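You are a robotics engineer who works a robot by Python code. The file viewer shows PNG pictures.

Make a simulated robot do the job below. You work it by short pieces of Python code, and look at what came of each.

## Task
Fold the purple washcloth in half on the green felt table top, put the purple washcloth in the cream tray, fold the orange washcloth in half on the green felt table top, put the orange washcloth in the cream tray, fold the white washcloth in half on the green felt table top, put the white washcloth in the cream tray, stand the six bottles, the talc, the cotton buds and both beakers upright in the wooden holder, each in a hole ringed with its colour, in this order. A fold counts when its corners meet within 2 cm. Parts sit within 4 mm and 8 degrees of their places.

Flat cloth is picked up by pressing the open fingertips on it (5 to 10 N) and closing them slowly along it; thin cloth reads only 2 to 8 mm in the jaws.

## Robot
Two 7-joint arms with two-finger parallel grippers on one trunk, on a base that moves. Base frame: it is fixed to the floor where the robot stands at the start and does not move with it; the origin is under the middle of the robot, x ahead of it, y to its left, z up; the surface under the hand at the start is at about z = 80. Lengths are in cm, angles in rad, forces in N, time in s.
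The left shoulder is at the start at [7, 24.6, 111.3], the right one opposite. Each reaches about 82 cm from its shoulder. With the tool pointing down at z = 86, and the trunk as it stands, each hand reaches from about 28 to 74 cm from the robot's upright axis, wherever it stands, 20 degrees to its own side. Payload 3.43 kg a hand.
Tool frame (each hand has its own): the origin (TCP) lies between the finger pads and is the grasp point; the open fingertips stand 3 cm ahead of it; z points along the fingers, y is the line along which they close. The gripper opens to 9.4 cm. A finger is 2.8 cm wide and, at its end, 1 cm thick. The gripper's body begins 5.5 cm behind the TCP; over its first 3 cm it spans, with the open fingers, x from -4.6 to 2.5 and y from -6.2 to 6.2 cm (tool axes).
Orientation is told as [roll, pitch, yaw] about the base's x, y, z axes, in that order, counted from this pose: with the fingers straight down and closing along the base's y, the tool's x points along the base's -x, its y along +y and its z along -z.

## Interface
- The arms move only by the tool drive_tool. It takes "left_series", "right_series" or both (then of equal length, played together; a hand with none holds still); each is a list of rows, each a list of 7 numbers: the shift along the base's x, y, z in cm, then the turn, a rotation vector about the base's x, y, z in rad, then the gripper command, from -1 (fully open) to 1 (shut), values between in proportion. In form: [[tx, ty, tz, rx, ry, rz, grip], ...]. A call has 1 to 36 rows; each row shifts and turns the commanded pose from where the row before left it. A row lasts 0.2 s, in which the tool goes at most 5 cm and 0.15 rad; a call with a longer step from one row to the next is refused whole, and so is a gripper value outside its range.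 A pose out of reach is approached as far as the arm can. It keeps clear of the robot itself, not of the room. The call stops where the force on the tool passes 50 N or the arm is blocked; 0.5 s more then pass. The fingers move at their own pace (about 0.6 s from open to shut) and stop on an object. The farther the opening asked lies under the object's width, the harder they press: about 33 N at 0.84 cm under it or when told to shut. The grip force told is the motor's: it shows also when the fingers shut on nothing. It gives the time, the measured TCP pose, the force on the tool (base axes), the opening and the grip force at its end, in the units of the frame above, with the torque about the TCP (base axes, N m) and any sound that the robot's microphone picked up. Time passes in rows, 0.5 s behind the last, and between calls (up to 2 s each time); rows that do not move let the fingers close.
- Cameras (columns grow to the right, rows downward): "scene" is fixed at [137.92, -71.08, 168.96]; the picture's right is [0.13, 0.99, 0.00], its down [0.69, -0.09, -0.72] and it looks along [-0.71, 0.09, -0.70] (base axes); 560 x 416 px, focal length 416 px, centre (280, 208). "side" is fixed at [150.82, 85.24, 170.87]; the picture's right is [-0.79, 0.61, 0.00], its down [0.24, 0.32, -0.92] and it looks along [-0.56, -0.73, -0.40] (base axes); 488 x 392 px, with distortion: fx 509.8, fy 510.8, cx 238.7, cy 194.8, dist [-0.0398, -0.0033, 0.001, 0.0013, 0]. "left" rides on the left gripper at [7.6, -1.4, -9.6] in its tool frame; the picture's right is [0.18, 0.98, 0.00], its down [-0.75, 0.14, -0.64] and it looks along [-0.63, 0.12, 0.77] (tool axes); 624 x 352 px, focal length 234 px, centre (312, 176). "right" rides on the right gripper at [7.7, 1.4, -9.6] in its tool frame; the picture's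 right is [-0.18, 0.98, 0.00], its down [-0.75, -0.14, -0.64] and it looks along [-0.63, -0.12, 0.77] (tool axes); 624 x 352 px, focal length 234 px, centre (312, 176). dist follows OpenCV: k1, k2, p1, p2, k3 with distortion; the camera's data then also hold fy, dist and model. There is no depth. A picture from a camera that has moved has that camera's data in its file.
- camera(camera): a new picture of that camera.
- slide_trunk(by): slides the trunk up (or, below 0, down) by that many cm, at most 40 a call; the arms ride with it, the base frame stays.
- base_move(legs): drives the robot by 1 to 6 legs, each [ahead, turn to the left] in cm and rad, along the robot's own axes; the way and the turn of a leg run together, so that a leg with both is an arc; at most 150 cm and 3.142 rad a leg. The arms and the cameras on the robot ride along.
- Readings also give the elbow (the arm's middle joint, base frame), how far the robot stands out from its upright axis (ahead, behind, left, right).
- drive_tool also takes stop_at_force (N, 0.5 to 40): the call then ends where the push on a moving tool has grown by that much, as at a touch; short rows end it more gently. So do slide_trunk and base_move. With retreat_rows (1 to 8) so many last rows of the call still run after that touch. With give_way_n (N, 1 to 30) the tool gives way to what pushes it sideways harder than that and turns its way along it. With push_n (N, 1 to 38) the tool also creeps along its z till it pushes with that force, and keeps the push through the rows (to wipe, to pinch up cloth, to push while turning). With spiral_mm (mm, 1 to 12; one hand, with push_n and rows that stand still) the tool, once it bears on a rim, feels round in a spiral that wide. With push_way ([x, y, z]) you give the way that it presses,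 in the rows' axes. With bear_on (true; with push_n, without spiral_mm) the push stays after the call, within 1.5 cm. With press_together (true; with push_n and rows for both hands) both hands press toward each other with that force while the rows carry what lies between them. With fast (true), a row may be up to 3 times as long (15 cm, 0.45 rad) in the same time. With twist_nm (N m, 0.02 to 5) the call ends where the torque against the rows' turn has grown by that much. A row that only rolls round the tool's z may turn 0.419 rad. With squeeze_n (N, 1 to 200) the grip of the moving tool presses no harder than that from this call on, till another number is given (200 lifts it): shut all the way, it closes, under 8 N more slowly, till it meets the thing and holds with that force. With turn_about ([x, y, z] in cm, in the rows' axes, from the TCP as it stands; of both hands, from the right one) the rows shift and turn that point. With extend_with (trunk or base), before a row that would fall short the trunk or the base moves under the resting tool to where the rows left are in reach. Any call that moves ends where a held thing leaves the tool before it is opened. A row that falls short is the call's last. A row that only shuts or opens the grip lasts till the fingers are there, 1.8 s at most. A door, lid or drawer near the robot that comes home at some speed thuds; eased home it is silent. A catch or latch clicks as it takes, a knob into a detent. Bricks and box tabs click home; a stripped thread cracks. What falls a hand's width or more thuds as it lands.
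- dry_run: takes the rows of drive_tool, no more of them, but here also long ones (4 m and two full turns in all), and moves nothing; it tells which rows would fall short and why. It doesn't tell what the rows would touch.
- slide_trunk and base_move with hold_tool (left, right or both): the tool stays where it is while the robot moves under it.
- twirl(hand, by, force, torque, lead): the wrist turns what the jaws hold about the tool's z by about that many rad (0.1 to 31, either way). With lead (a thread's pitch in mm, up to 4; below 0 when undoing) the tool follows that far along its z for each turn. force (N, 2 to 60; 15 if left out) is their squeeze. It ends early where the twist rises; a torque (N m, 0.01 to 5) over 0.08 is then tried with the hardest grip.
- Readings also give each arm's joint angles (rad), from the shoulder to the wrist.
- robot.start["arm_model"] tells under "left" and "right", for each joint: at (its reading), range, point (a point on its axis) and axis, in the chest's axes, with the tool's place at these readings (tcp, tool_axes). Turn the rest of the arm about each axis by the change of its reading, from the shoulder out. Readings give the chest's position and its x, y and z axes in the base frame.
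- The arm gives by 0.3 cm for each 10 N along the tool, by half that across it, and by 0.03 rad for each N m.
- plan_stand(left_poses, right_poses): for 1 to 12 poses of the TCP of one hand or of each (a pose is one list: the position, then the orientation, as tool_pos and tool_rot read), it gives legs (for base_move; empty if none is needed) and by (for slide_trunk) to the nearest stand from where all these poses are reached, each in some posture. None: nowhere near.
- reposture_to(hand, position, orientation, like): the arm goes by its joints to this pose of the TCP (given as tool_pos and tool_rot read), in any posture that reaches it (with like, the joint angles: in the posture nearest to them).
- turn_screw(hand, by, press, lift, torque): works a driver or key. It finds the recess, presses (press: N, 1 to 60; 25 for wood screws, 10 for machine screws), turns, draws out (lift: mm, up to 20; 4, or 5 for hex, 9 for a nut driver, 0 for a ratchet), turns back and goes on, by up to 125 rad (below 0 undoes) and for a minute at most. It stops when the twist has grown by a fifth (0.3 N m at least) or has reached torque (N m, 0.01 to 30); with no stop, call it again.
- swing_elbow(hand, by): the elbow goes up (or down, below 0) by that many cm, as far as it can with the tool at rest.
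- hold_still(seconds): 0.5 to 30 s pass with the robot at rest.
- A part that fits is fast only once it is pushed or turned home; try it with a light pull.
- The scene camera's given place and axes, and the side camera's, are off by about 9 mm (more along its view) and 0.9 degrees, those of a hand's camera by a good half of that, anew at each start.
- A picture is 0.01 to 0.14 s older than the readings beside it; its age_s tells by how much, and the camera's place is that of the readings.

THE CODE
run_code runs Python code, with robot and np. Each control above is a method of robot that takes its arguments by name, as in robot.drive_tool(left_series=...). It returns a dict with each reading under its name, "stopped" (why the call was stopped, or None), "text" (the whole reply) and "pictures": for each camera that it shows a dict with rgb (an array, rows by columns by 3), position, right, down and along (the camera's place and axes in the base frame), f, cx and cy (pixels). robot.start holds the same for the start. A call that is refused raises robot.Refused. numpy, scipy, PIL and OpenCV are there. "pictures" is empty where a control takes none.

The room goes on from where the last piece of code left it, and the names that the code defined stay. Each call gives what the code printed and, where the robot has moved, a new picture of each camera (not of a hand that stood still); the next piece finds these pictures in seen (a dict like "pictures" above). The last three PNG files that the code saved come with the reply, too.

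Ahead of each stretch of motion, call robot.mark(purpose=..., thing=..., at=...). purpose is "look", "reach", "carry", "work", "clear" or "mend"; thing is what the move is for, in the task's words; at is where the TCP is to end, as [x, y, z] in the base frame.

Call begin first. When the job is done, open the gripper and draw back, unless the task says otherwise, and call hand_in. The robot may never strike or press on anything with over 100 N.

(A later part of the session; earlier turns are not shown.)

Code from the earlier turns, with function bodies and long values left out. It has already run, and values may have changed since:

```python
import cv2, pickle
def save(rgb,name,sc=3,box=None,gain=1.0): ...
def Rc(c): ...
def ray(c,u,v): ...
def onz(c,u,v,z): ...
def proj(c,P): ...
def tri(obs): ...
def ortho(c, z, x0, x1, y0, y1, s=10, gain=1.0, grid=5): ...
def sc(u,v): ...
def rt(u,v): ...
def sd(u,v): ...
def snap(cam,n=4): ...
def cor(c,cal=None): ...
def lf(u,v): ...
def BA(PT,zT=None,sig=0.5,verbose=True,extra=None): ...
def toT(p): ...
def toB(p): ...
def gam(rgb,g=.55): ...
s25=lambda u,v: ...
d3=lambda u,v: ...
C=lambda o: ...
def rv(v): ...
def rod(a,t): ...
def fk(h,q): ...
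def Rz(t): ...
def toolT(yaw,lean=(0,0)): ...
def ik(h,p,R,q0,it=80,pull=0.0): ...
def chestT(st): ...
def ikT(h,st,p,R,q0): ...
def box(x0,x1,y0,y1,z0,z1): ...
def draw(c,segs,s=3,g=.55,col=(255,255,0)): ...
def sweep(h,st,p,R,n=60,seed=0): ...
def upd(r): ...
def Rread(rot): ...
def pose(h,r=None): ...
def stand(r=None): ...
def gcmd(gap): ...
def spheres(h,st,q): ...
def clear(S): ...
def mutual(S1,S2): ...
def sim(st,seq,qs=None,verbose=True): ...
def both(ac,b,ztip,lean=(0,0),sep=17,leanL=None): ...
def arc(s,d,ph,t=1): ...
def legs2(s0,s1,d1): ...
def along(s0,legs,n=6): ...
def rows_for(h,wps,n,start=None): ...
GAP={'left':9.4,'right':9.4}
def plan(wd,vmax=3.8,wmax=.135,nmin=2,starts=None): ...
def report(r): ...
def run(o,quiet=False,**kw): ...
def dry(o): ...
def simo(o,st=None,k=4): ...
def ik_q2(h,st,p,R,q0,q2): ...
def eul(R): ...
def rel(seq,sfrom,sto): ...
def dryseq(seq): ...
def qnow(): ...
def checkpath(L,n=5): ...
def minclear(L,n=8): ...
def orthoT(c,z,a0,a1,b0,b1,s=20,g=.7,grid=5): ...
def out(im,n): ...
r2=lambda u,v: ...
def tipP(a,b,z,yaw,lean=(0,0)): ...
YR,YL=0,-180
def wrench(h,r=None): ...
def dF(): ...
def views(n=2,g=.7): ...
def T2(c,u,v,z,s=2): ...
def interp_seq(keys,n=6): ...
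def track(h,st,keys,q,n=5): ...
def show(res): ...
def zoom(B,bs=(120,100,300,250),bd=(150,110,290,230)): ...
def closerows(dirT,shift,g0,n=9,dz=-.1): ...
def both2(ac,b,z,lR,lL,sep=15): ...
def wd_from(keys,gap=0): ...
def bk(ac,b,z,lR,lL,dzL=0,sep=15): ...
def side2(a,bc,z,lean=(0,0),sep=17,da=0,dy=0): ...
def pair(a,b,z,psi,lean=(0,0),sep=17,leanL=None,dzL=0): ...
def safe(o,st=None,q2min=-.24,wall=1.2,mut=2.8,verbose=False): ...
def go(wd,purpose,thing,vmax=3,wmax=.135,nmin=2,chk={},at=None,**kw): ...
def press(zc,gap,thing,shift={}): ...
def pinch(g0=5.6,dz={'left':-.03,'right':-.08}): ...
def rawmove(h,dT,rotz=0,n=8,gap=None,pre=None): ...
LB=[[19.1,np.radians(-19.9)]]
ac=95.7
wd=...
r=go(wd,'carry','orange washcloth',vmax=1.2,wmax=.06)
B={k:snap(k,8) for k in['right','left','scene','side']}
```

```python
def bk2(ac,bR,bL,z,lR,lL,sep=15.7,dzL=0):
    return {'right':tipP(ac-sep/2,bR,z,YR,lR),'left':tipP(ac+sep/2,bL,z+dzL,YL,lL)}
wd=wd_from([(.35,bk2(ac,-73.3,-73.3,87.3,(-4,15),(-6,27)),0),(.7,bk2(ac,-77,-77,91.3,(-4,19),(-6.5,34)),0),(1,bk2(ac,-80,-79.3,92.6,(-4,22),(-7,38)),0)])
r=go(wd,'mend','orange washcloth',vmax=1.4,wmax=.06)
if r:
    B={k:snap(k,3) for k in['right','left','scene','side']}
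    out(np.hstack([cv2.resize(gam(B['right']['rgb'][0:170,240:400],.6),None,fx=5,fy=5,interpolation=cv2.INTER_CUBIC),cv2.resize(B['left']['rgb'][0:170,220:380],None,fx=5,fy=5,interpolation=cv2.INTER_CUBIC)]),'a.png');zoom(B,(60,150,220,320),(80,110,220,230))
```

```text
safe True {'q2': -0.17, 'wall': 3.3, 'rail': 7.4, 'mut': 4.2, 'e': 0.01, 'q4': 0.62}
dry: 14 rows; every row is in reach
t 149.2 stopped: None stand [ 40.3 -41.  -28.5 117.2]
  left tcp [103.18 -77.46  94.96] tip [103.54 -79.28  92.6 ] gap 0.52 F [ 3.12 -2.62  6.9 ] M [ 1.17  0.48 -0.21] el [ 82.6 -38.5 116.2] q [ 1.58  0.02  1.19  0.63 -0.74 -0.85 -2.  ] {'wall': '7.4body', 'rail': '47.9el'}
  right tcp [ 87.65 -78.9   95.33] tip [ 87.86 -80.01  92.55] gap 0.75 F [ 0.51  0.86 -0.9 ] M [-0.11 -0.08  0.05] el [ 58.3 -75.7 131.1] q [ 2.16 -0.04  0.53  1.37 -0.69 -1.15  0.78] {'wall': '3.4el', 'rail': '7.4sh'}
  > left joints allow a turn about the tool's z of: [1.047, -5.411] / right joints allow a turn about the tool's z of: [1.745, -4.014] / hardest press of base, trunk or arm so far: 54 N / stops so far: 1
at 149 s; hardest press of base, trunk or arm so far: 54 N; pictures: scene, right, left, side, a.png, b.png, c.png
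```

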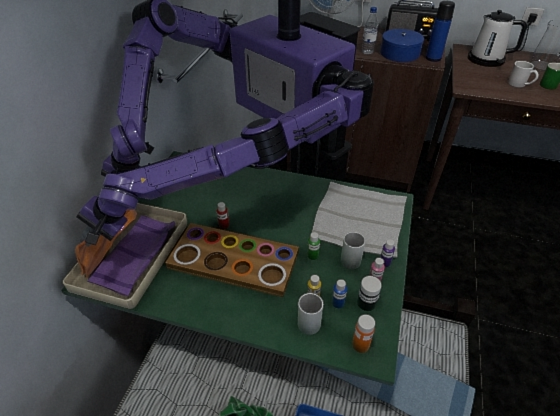

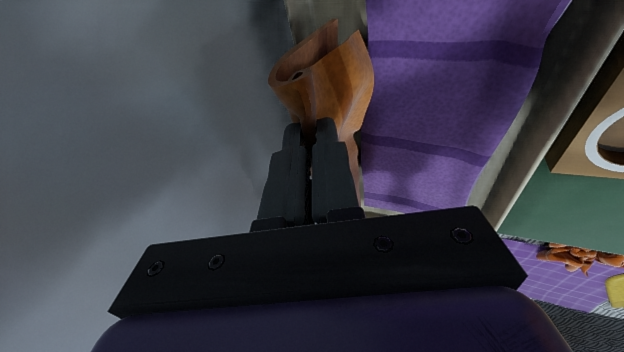

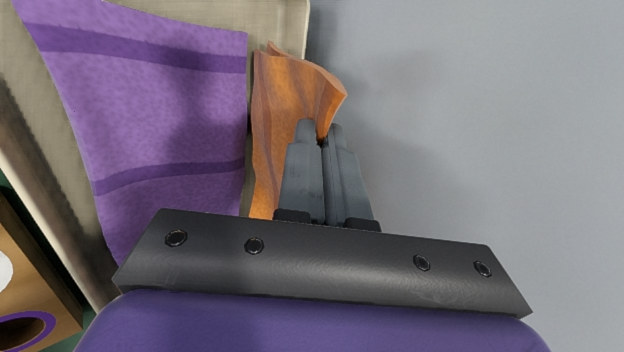

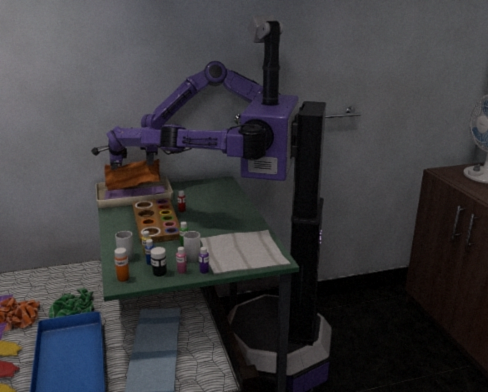

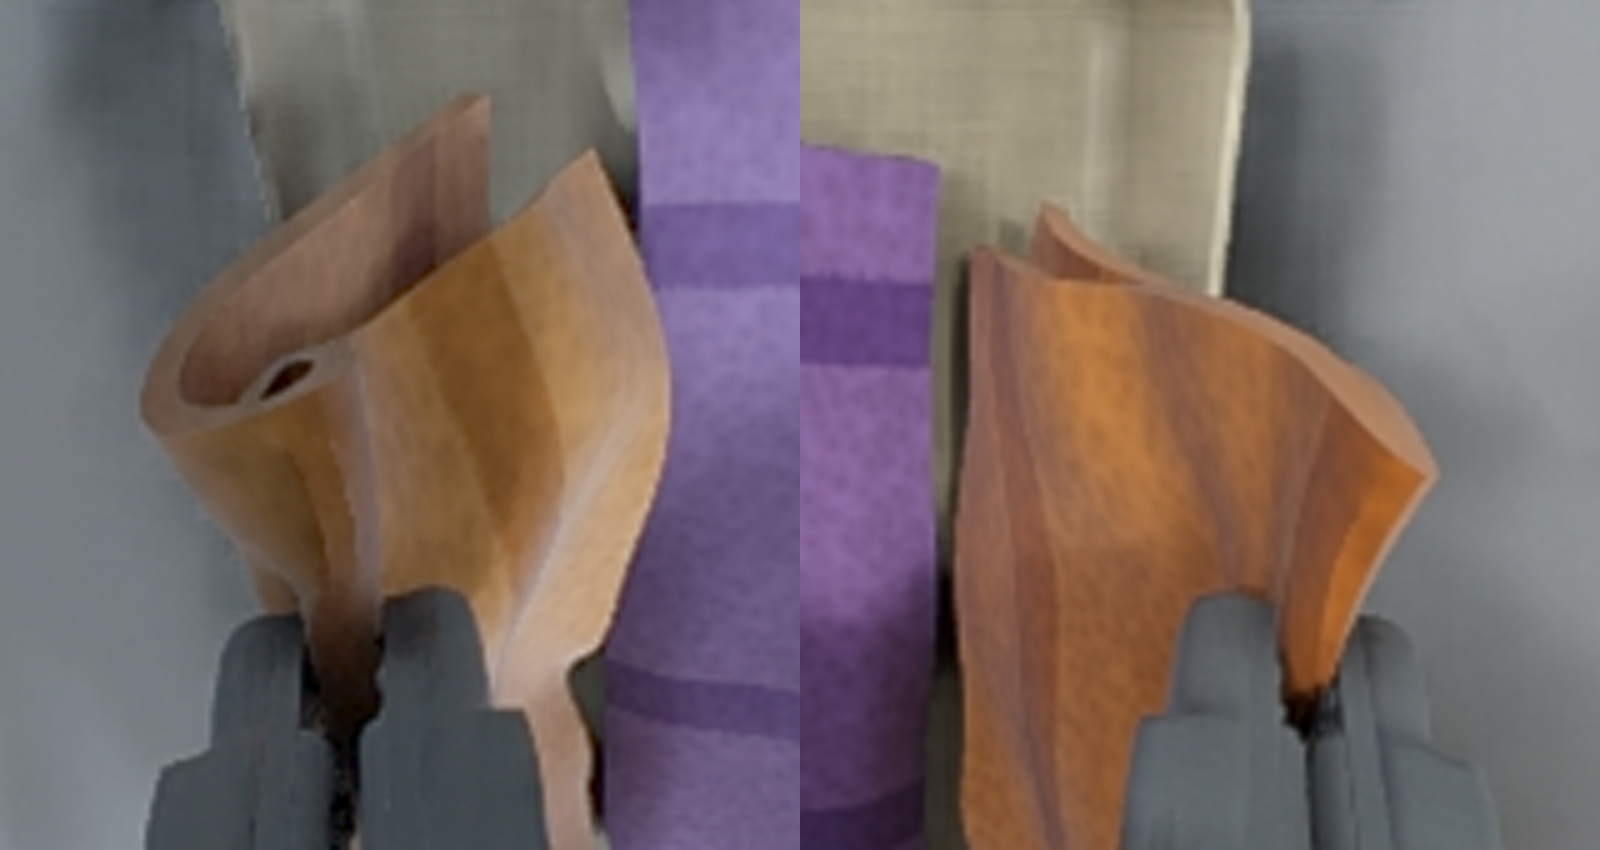

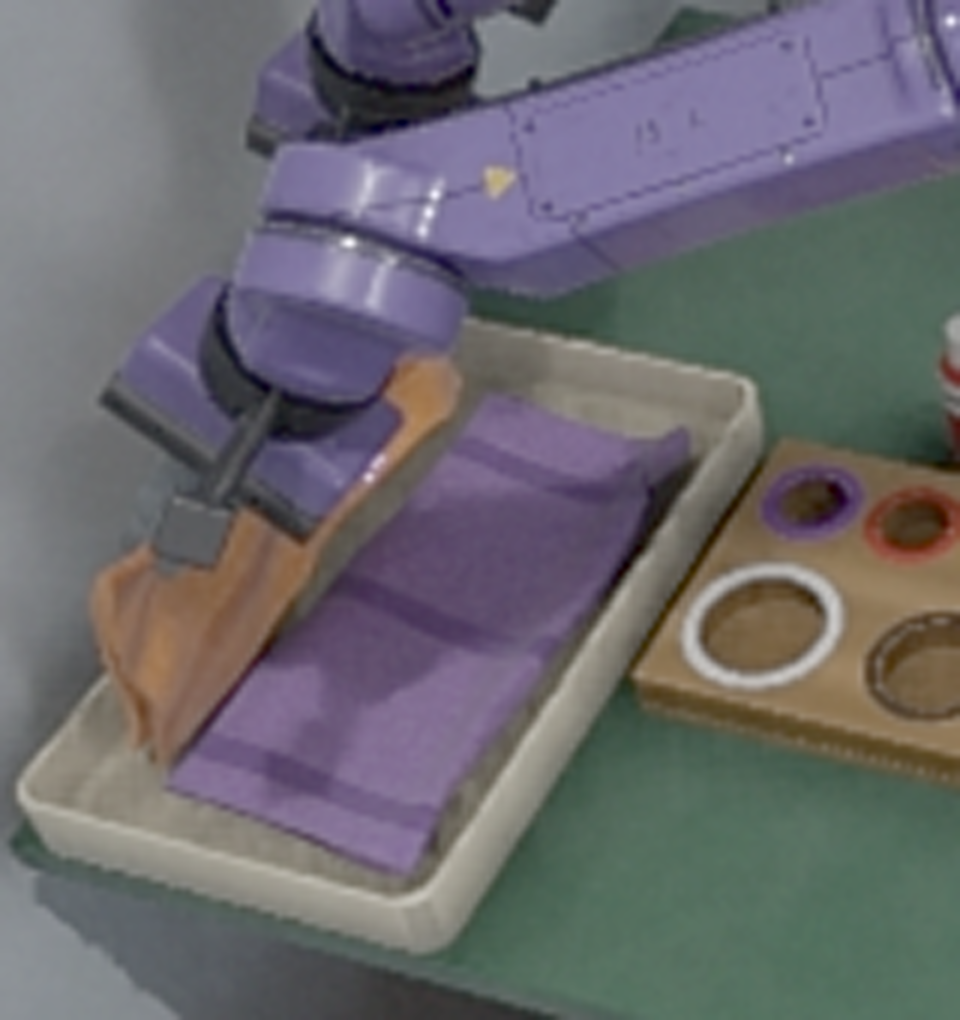

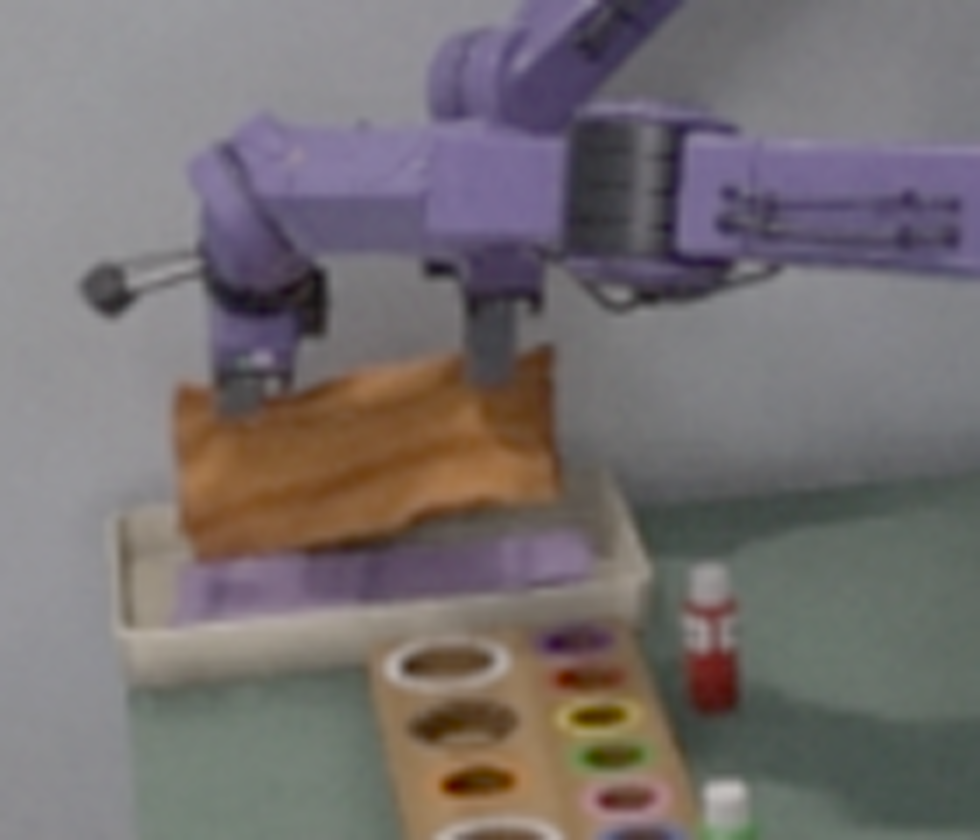

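```python
def ob(c,u,v,s,x0,y0): return (cor(c),x0+(u+.5)/s-.5,y0+(v+.5)/s-.5)
for n,o_ in dict(nearB=[ob(B['right'],595,150,5,240,0),ob(B['side'],560,500,7,80,110)],farB=[ob(B['left'],175,248,5,220,0),ob(B['side'],198,560,7,80,110),ob(B['scene'],163,770,6,60,150)],farT=[ob(B['left'],245,203,5,220,0),ob(B['scene'],140,763,6,60,150)]).items():
    P,e=tri(o_);print(n,toT(P),e)
for z in(82,83,84): print(z,toT(onz(*ob(B['right'],485,95,5,240,0),z)),toT(onz(*ob(B['right'],595,150,5,240,0),z)),toT(onz(*ob(B['right'],670,390,5,240,0),z)))
```

```text
nearB [ 84.08 -78.86  83.91] [array([ 0.4, -2.3]), array([-0.3, -0.1])]
farB [107.1  -80.92  81.32] [array([-0.1,  1.4]), array([-0.4,  0.3]), array([-0.1, -0.5])]
farT [108.05 -81.12  82.86] [array([-3. ,  0.8]), array([-1.1, -0.2])]
82 [ 83.73 -81.08  82.  ] [ 84.7  -79.36  82.  ] [ 88.64 -78.24  82.  ]
83 [ 83.53 -80.76  83.  ] [ 84.45 -79.12  83.  ] [ 88.2  -78.05  83.  ]
84 [ 83.33 -80.43  84.  ] [ 84.2  -78.88  84.  ] [ 87.77 -77.86  84.  ]
at 149 s; hardest press of base, trunk or arm so far: 54 N; pictures: none, as the robot has not moved
```

```python
def bk3(ac,R_,L_,sep=15.6):
    return {'right':tipP(ac-sep/2,R_[0],R_[1],YR,(-4,R_[2])),'left':tipP(ac+sep/2,L_[0],L_[1],YL,(-6.5,L_[2]))}
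wd=wd_from([(.15,bk3(ac,(-81.6,91,26),(-79.3,92.6,38)),0),(.3,bk3(ac,(-79.6,90,24),(-78.5,92.2,37)),0),(.45,bk3(ac,(-77,89.3,21),(-77,91.3,35)),0),(.6,bk3(ac,(-74.5,87.7,18),(-74.5,88.9,31)),0),(.76,bk3(ac,(-72,85.6,15),(-72,86.2,27)),0),(.9,bk3(ac,(-70.3,83.9,13),(-70.4,84,24)),0),(1,bk3(ac,(-69.5,83.2,12),(-69.7,83.2,22)),0)])
r=go(wd,'carry','orange washcloth',vmax=1.3,wmax=.06)
if r: B=views(3);zoom(B,(60,150,220,320),(80,110,220,230))
```

```text
safe True {'q2': -0.17, 'wall': 2.9, 'rail': 7.4, 'mut': 3.9, 'e': 0.01, 'q4': 0.61}
dry: 21 rows; every row is in reach
t 154.3 stopped: None stand [ 40.3 -41.  -28.5 117.2]
  left tcp [103.2  -68.56  85.97] tip [103.52 -69.68  83.2 ] gap 0.52 F [ 3.92 -2.72  6.7 ] M [ 0.78  0.62 -0.13] el [ 84.6 -34.8 115.5] q [ 1.57  0.15  1.02  0.84 -0.84 -0.91 -1.86] {'wall': '14.1body', 'rail': '50.8fa'}
  right tcp [ 87.67 -68.91  86.13] tip [ 87.86 -69.52  83.2 ] gap 0.72 F [ 0.3 -0.2 -0.5] M [-0.15 -0.07  0.02] el [ 61.5 -73.4 125.6] q [ 1.96 -0.16  0.59  1.31 -0.7  -1.01  0.86] {'wall': '5.7el', 'rail': '7.5sh'}
  > left joints allow a turn about the tool's z of: [1.222, -5.411] / right joints allow a turn about the tool's z of: [1.396, -4.189] / hardest press of base, trunk or arm so far: 54 N / stops so far: 1
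at 154 s; hardest press of base, trunk or arm so far: 54 N; pictures: scene, right, left, side, a.png, b.png, c.png
```

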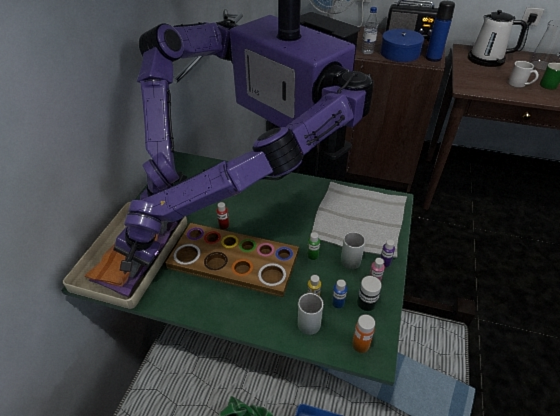

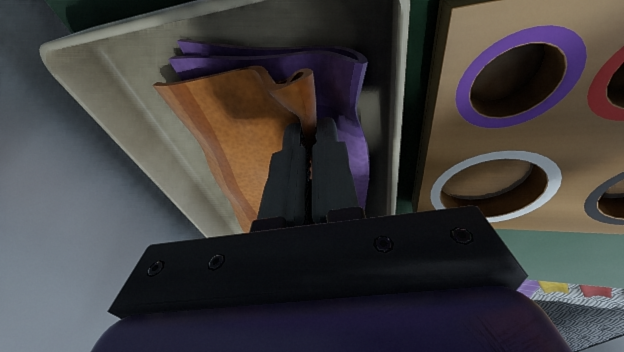

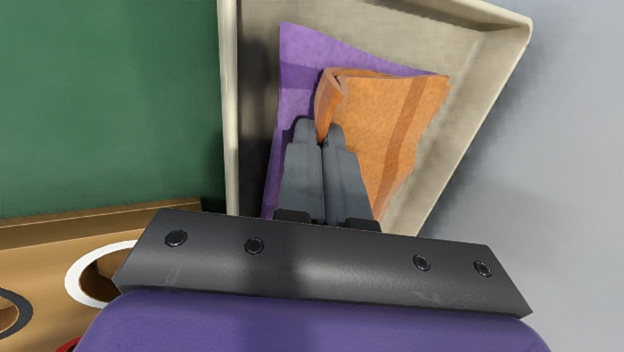

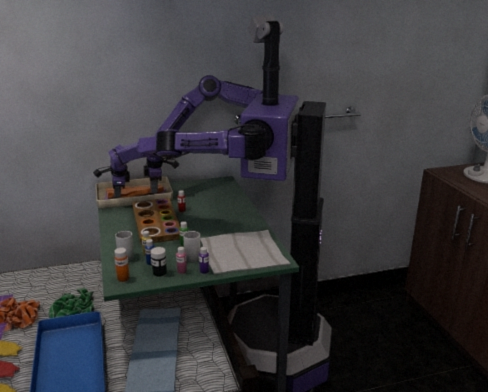

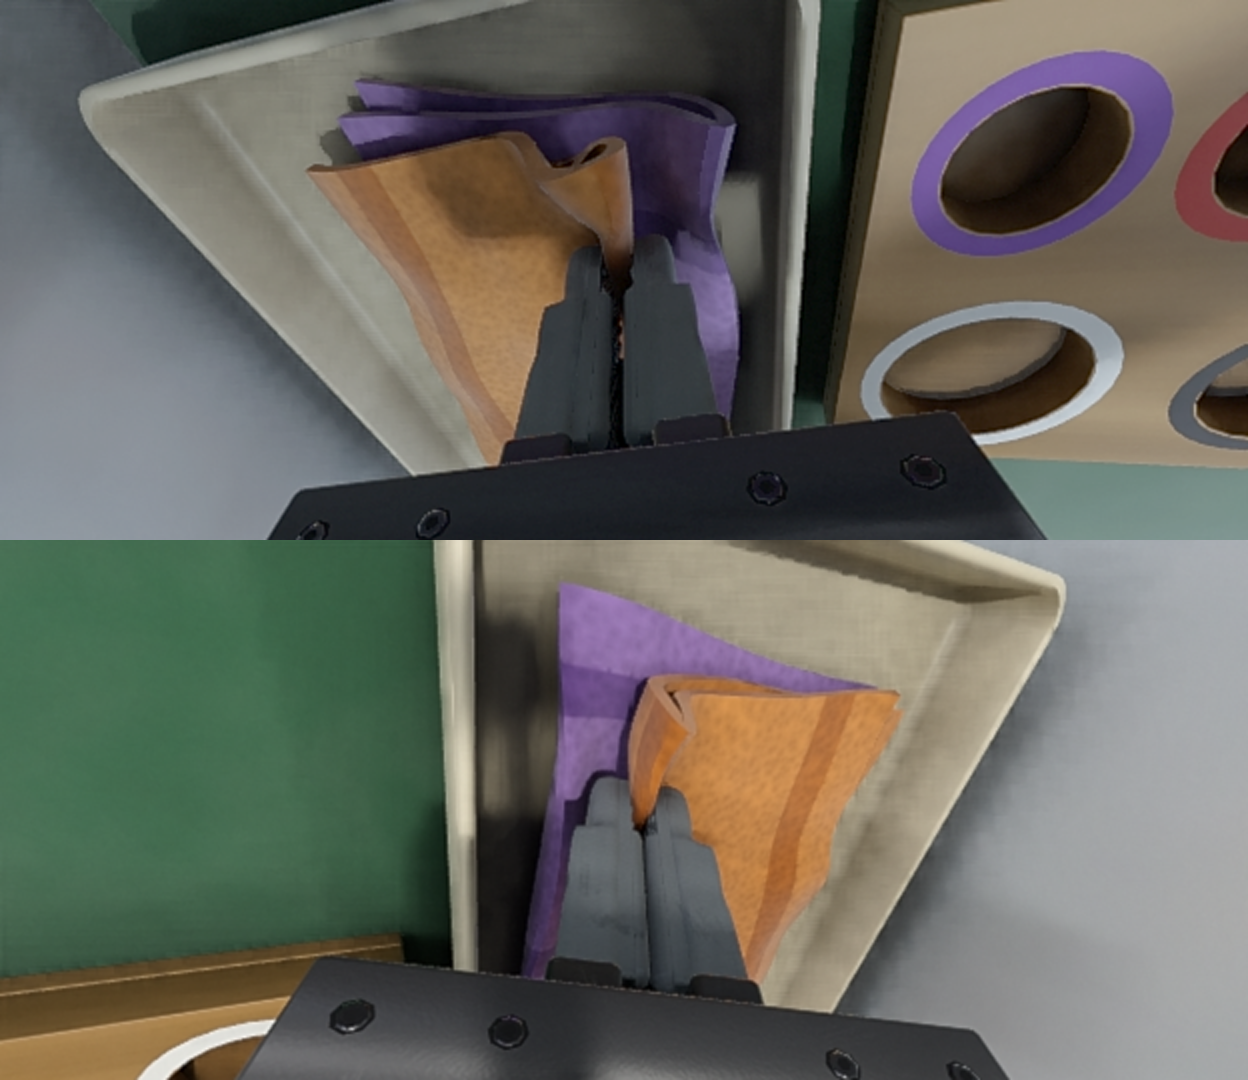

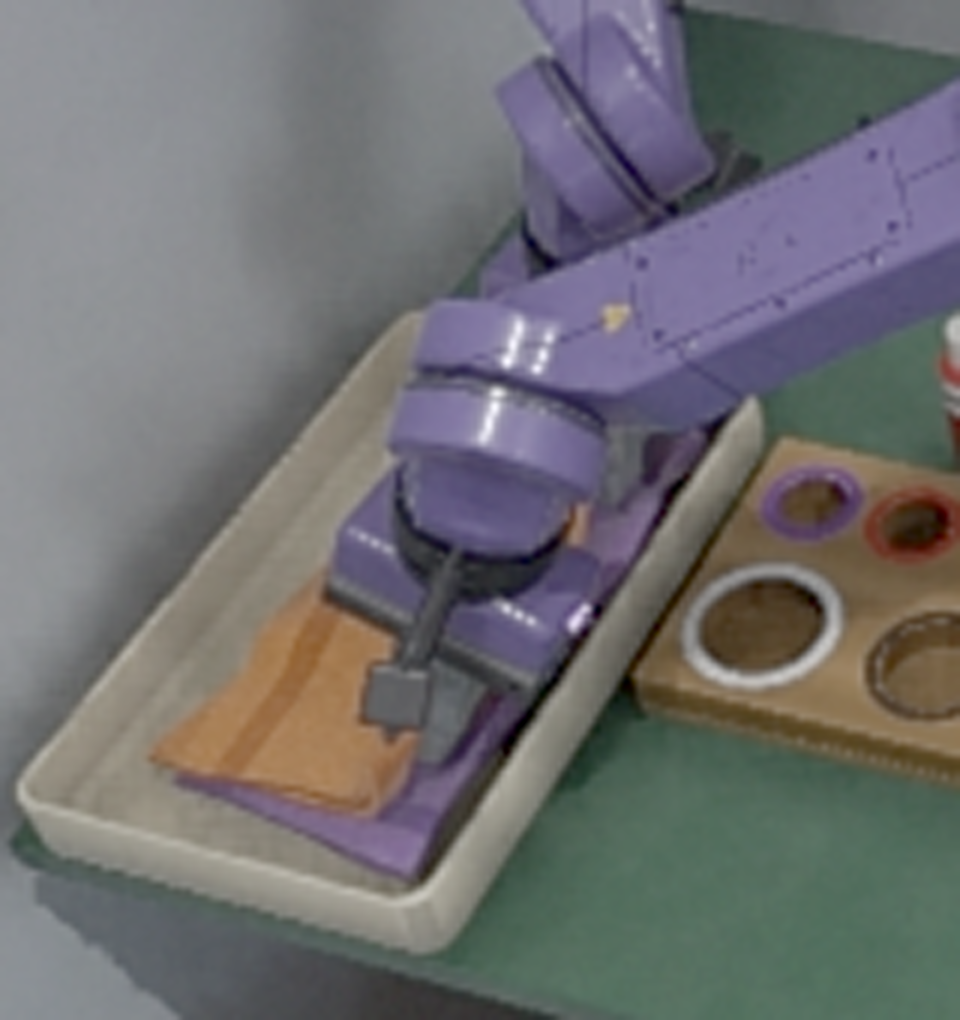

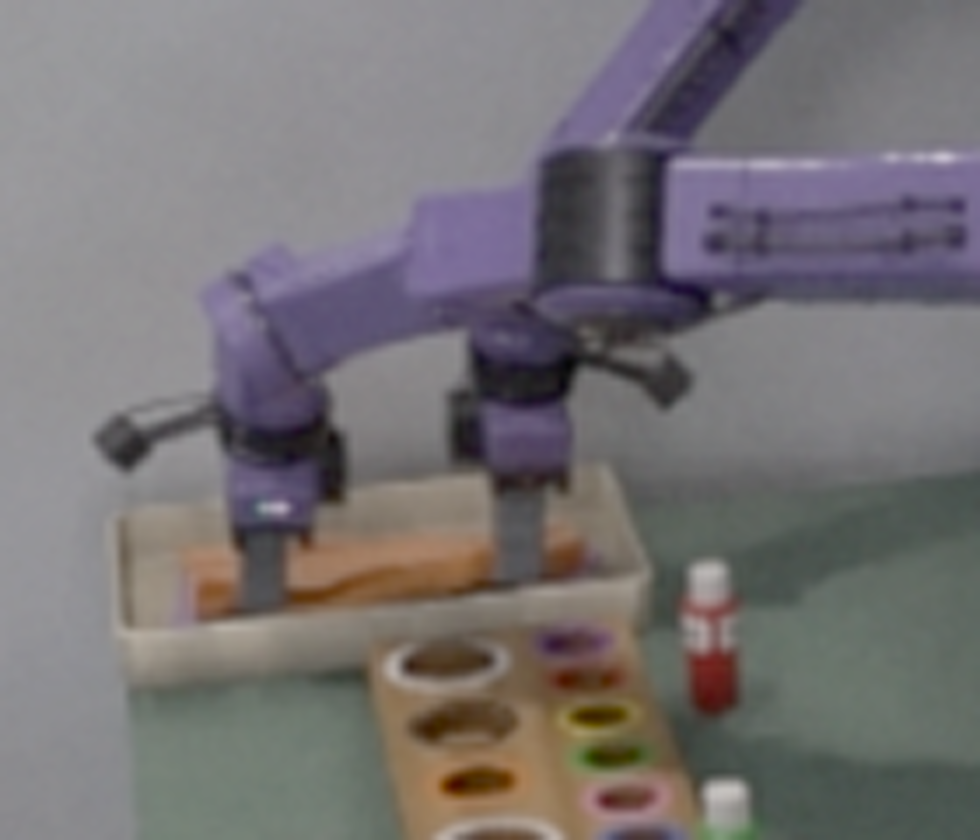

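```python
print(stand(), GAP)
print(pose('left'),pose('right'))
```

```text
(np.float64(40.28085524882856), np.float64(-41.02122865569632), np.float64(-28.540351490109508), np.float64(117.15)) {'left': np.float64(0.0), 'right': np.float64(0.0)}
(array([103.2 , -68.56,  85.97]), array([[ 0.99, -0.02,  0.11],
       [ 0.02, -0.93, -0.37],
       [ 0.11,  0.37, -0.92]])) (array([ 87.67, -68.91,  86.13]), array([[-1.  ,  0.01,  0.06],
       [-0.  ,  0.98, -0.2 ],
       [-0.07, -0.2 , -0.98]]))
at 154 s; hardest press of base, trunk or arm so far: 54 N; pictures: none, as the robot has not moved
```

```python
wd=wd_from([(.42,bk(95.7,-69.3,83.9,(-4,12),(-6.5,21),0,15.6),3.3),(.7,bk(95.5,-68.8,86,(-4.5,10.5),(-6.5,17.5),0,15.55),3.8),(1,bk(95.1,-68.3,89,(-5,9),(-6.5,14),0,15.5),4.4)])
r=go(wd,'clear','orange washcloth',vmax=1.6,wmax=.06,nmin=10)
B=views(2); zoom(B)
```

```text
safe True {'q2': -0.16, 'wall': 4.5, 'rail': 7.4, 'mut': 3.8, 'e': 0.01, 'q4': 0.84}
dry: 10 rows; every row is in reach
t 156.9 stopped: None stand [ 40.3 -41.  -28.5 117.2]
  left tcp [102.48 -67.59  91.84] tip [102.82 -68.32  88.95] gap 4.32 F [ 4.12 -2.96  6.2 ] M [ 0.8   0.58 -0.02] el [ 84.4 -35.1 120. ] q [ 1.72  0.14  0.97  0.91 -0.77 -1.12 -1.7 ] {'wall': '13.9body', 'rail': '49.7wr'}
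  right tcp [ 87.1  -67.8   92.02] tip [ 87.36 -68.26  89.07] gap 4.47 F [-0.24  0.33 -0.9 ] M [-0.12 -0.05  0.02] el [ 59.5 -74.8 129.6] q [ 2.1  -0.08  0.68  1.42 -0.65 -1.06  0.86] {'wall': '4.3el', 'rail': '7.4sh'}
  > left joints allow a turn about the tool's z of: [1.396, -5.236] / right joints allow a turn about the tool's z of: [1.571, -4.189] / hardest press of base, trunk or arm so far: 54 N / stops so far: 1
at 157 s; hardest press of base, trunk or arm so far: 54 N; pictures: scene, right, left, side, a.png, b.png, c.png
```

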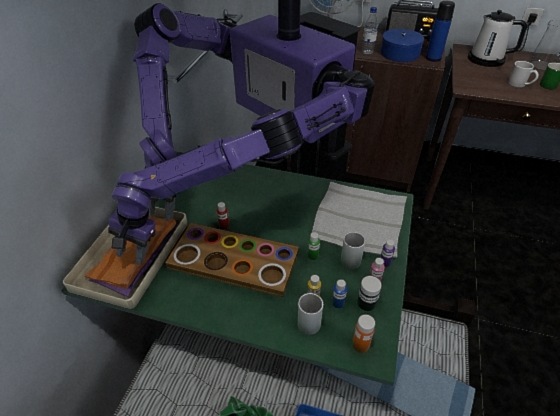

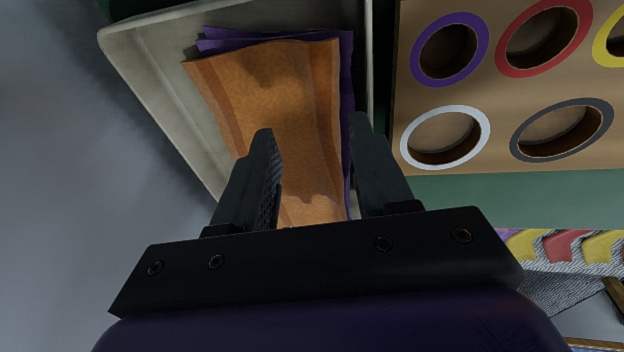

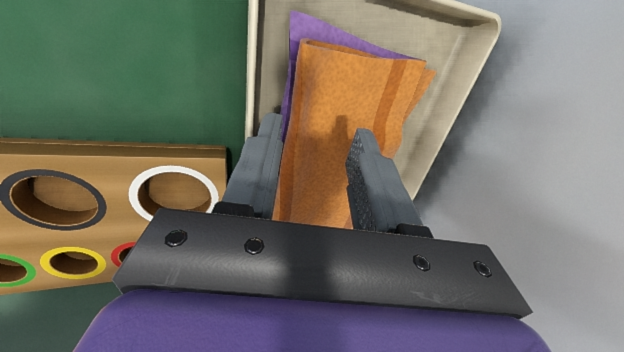

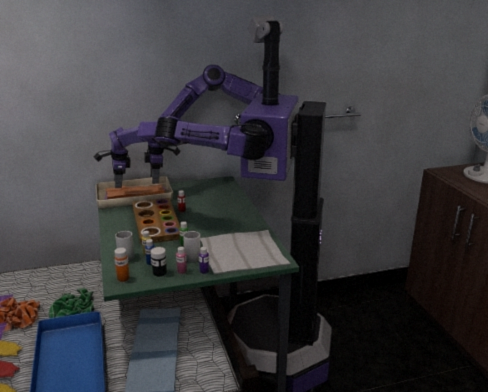

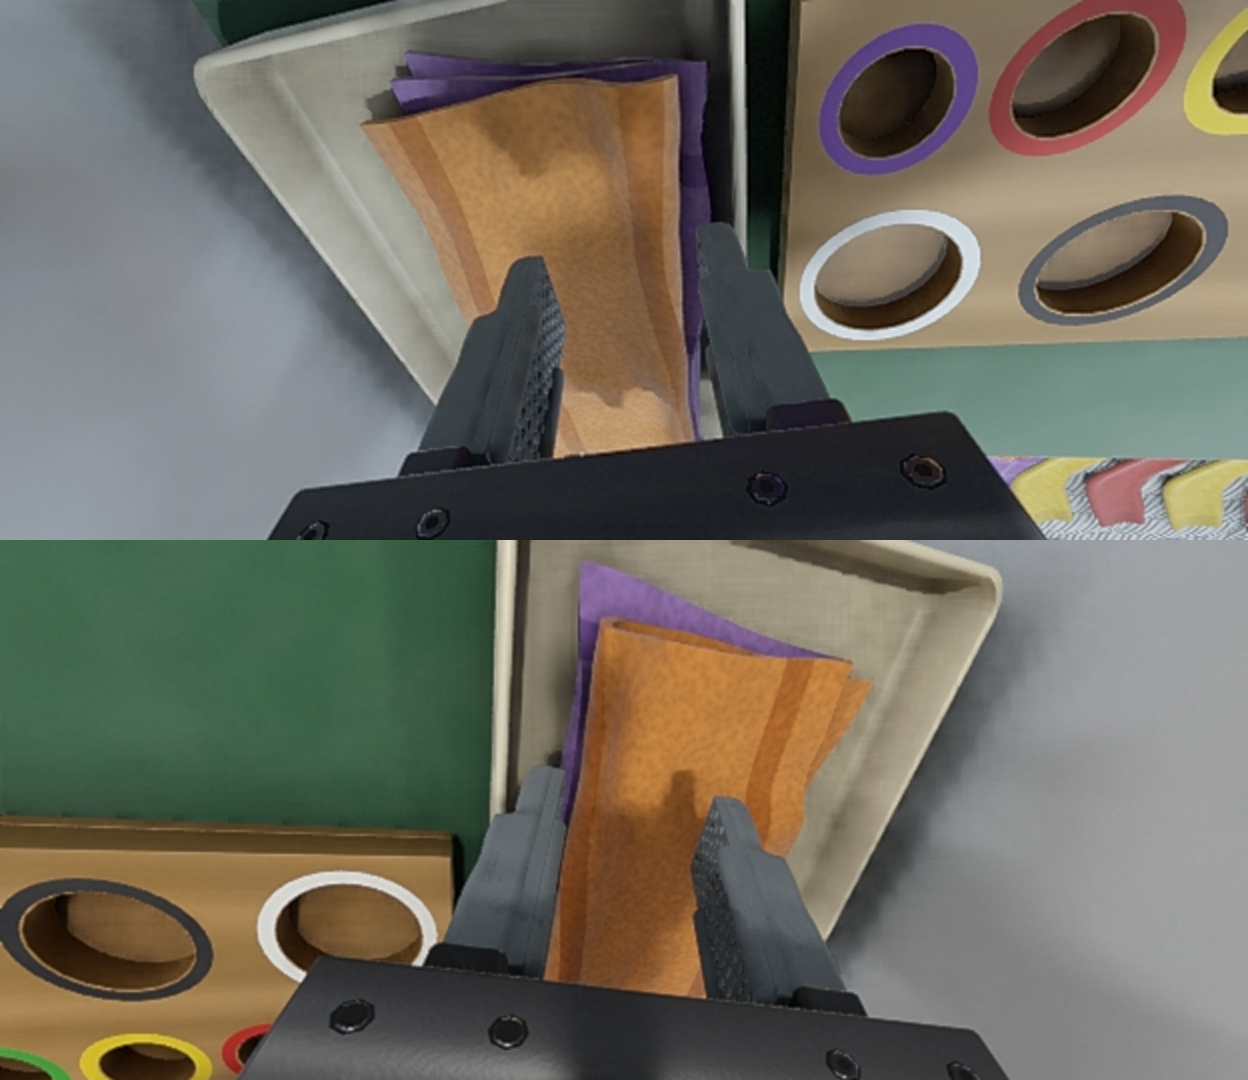

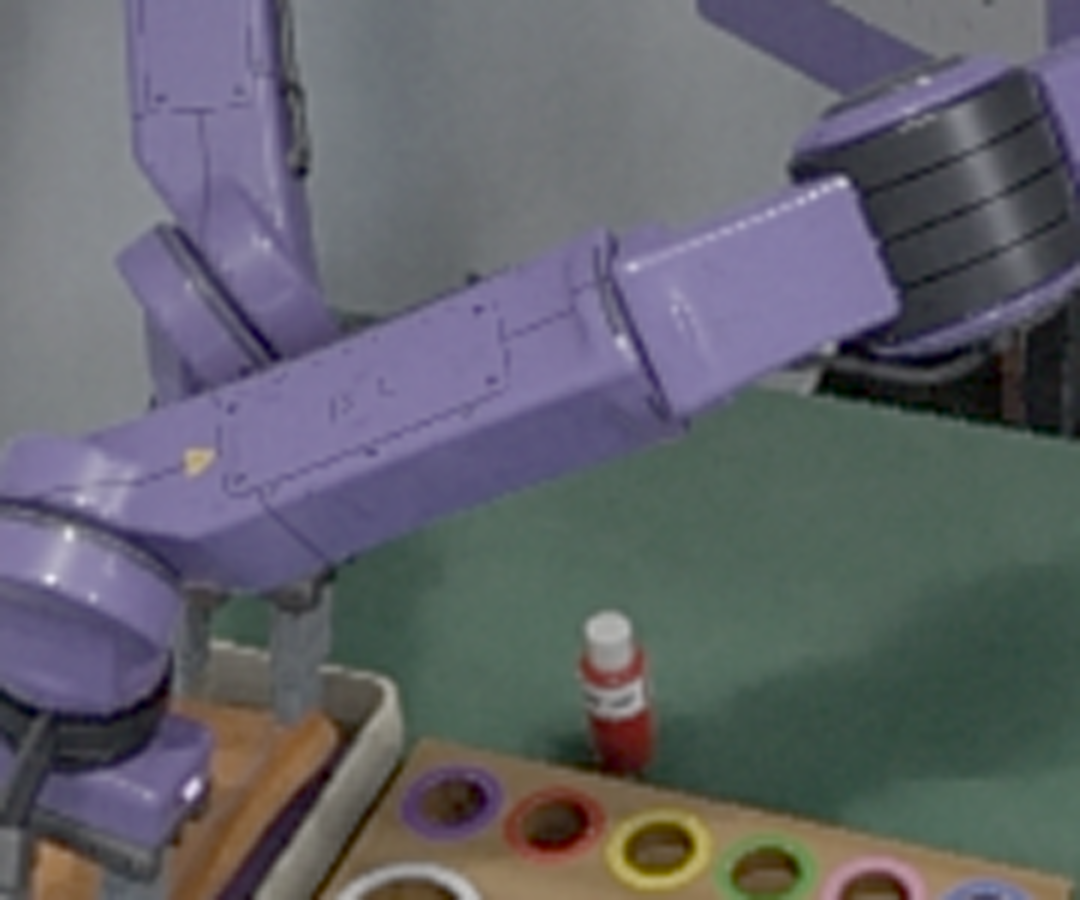

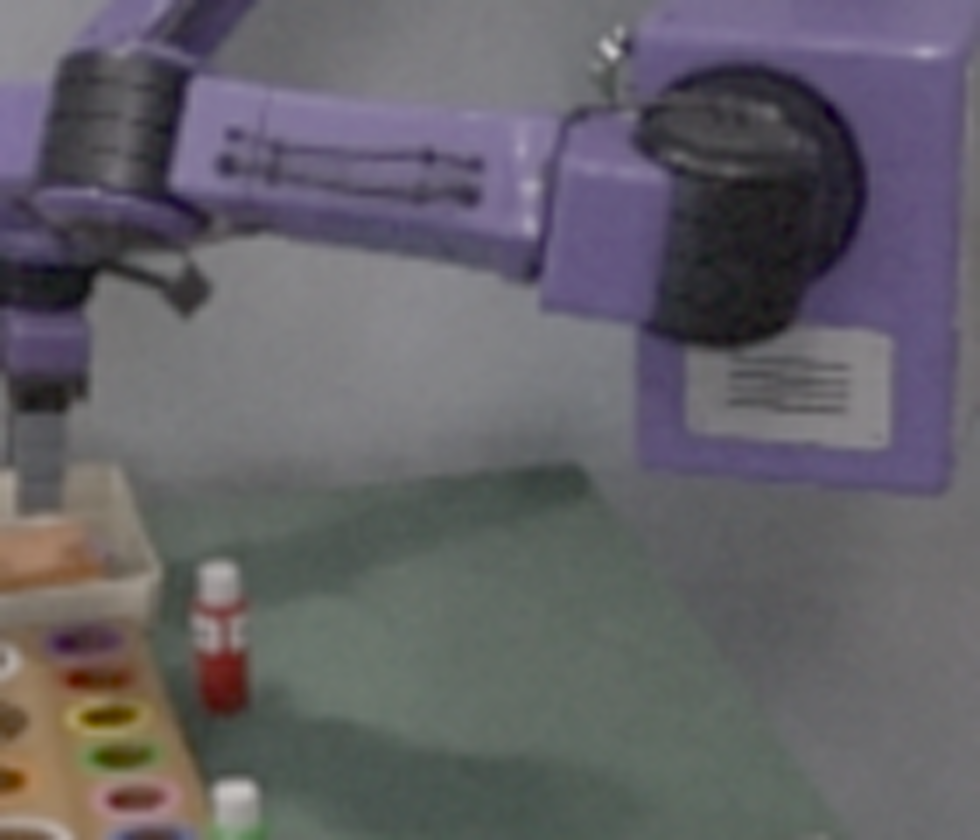

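```python
cR=snap('right',6); cS=snap('scene',8); cD=snap('side',8)
save(gam(cR['rgb'],.55),'a.png',6,(160,10,370,150))
save(gam(cS['rgb']),'b.png',8,(55,195,200,315))
save(gam(cD['rgb']),'c.png',12,(88,165,185,215))
```

```text
at 157 s; hardest press of base, trunk or arm so far: 54 N; pictures: a.png, b.png, c.png
```

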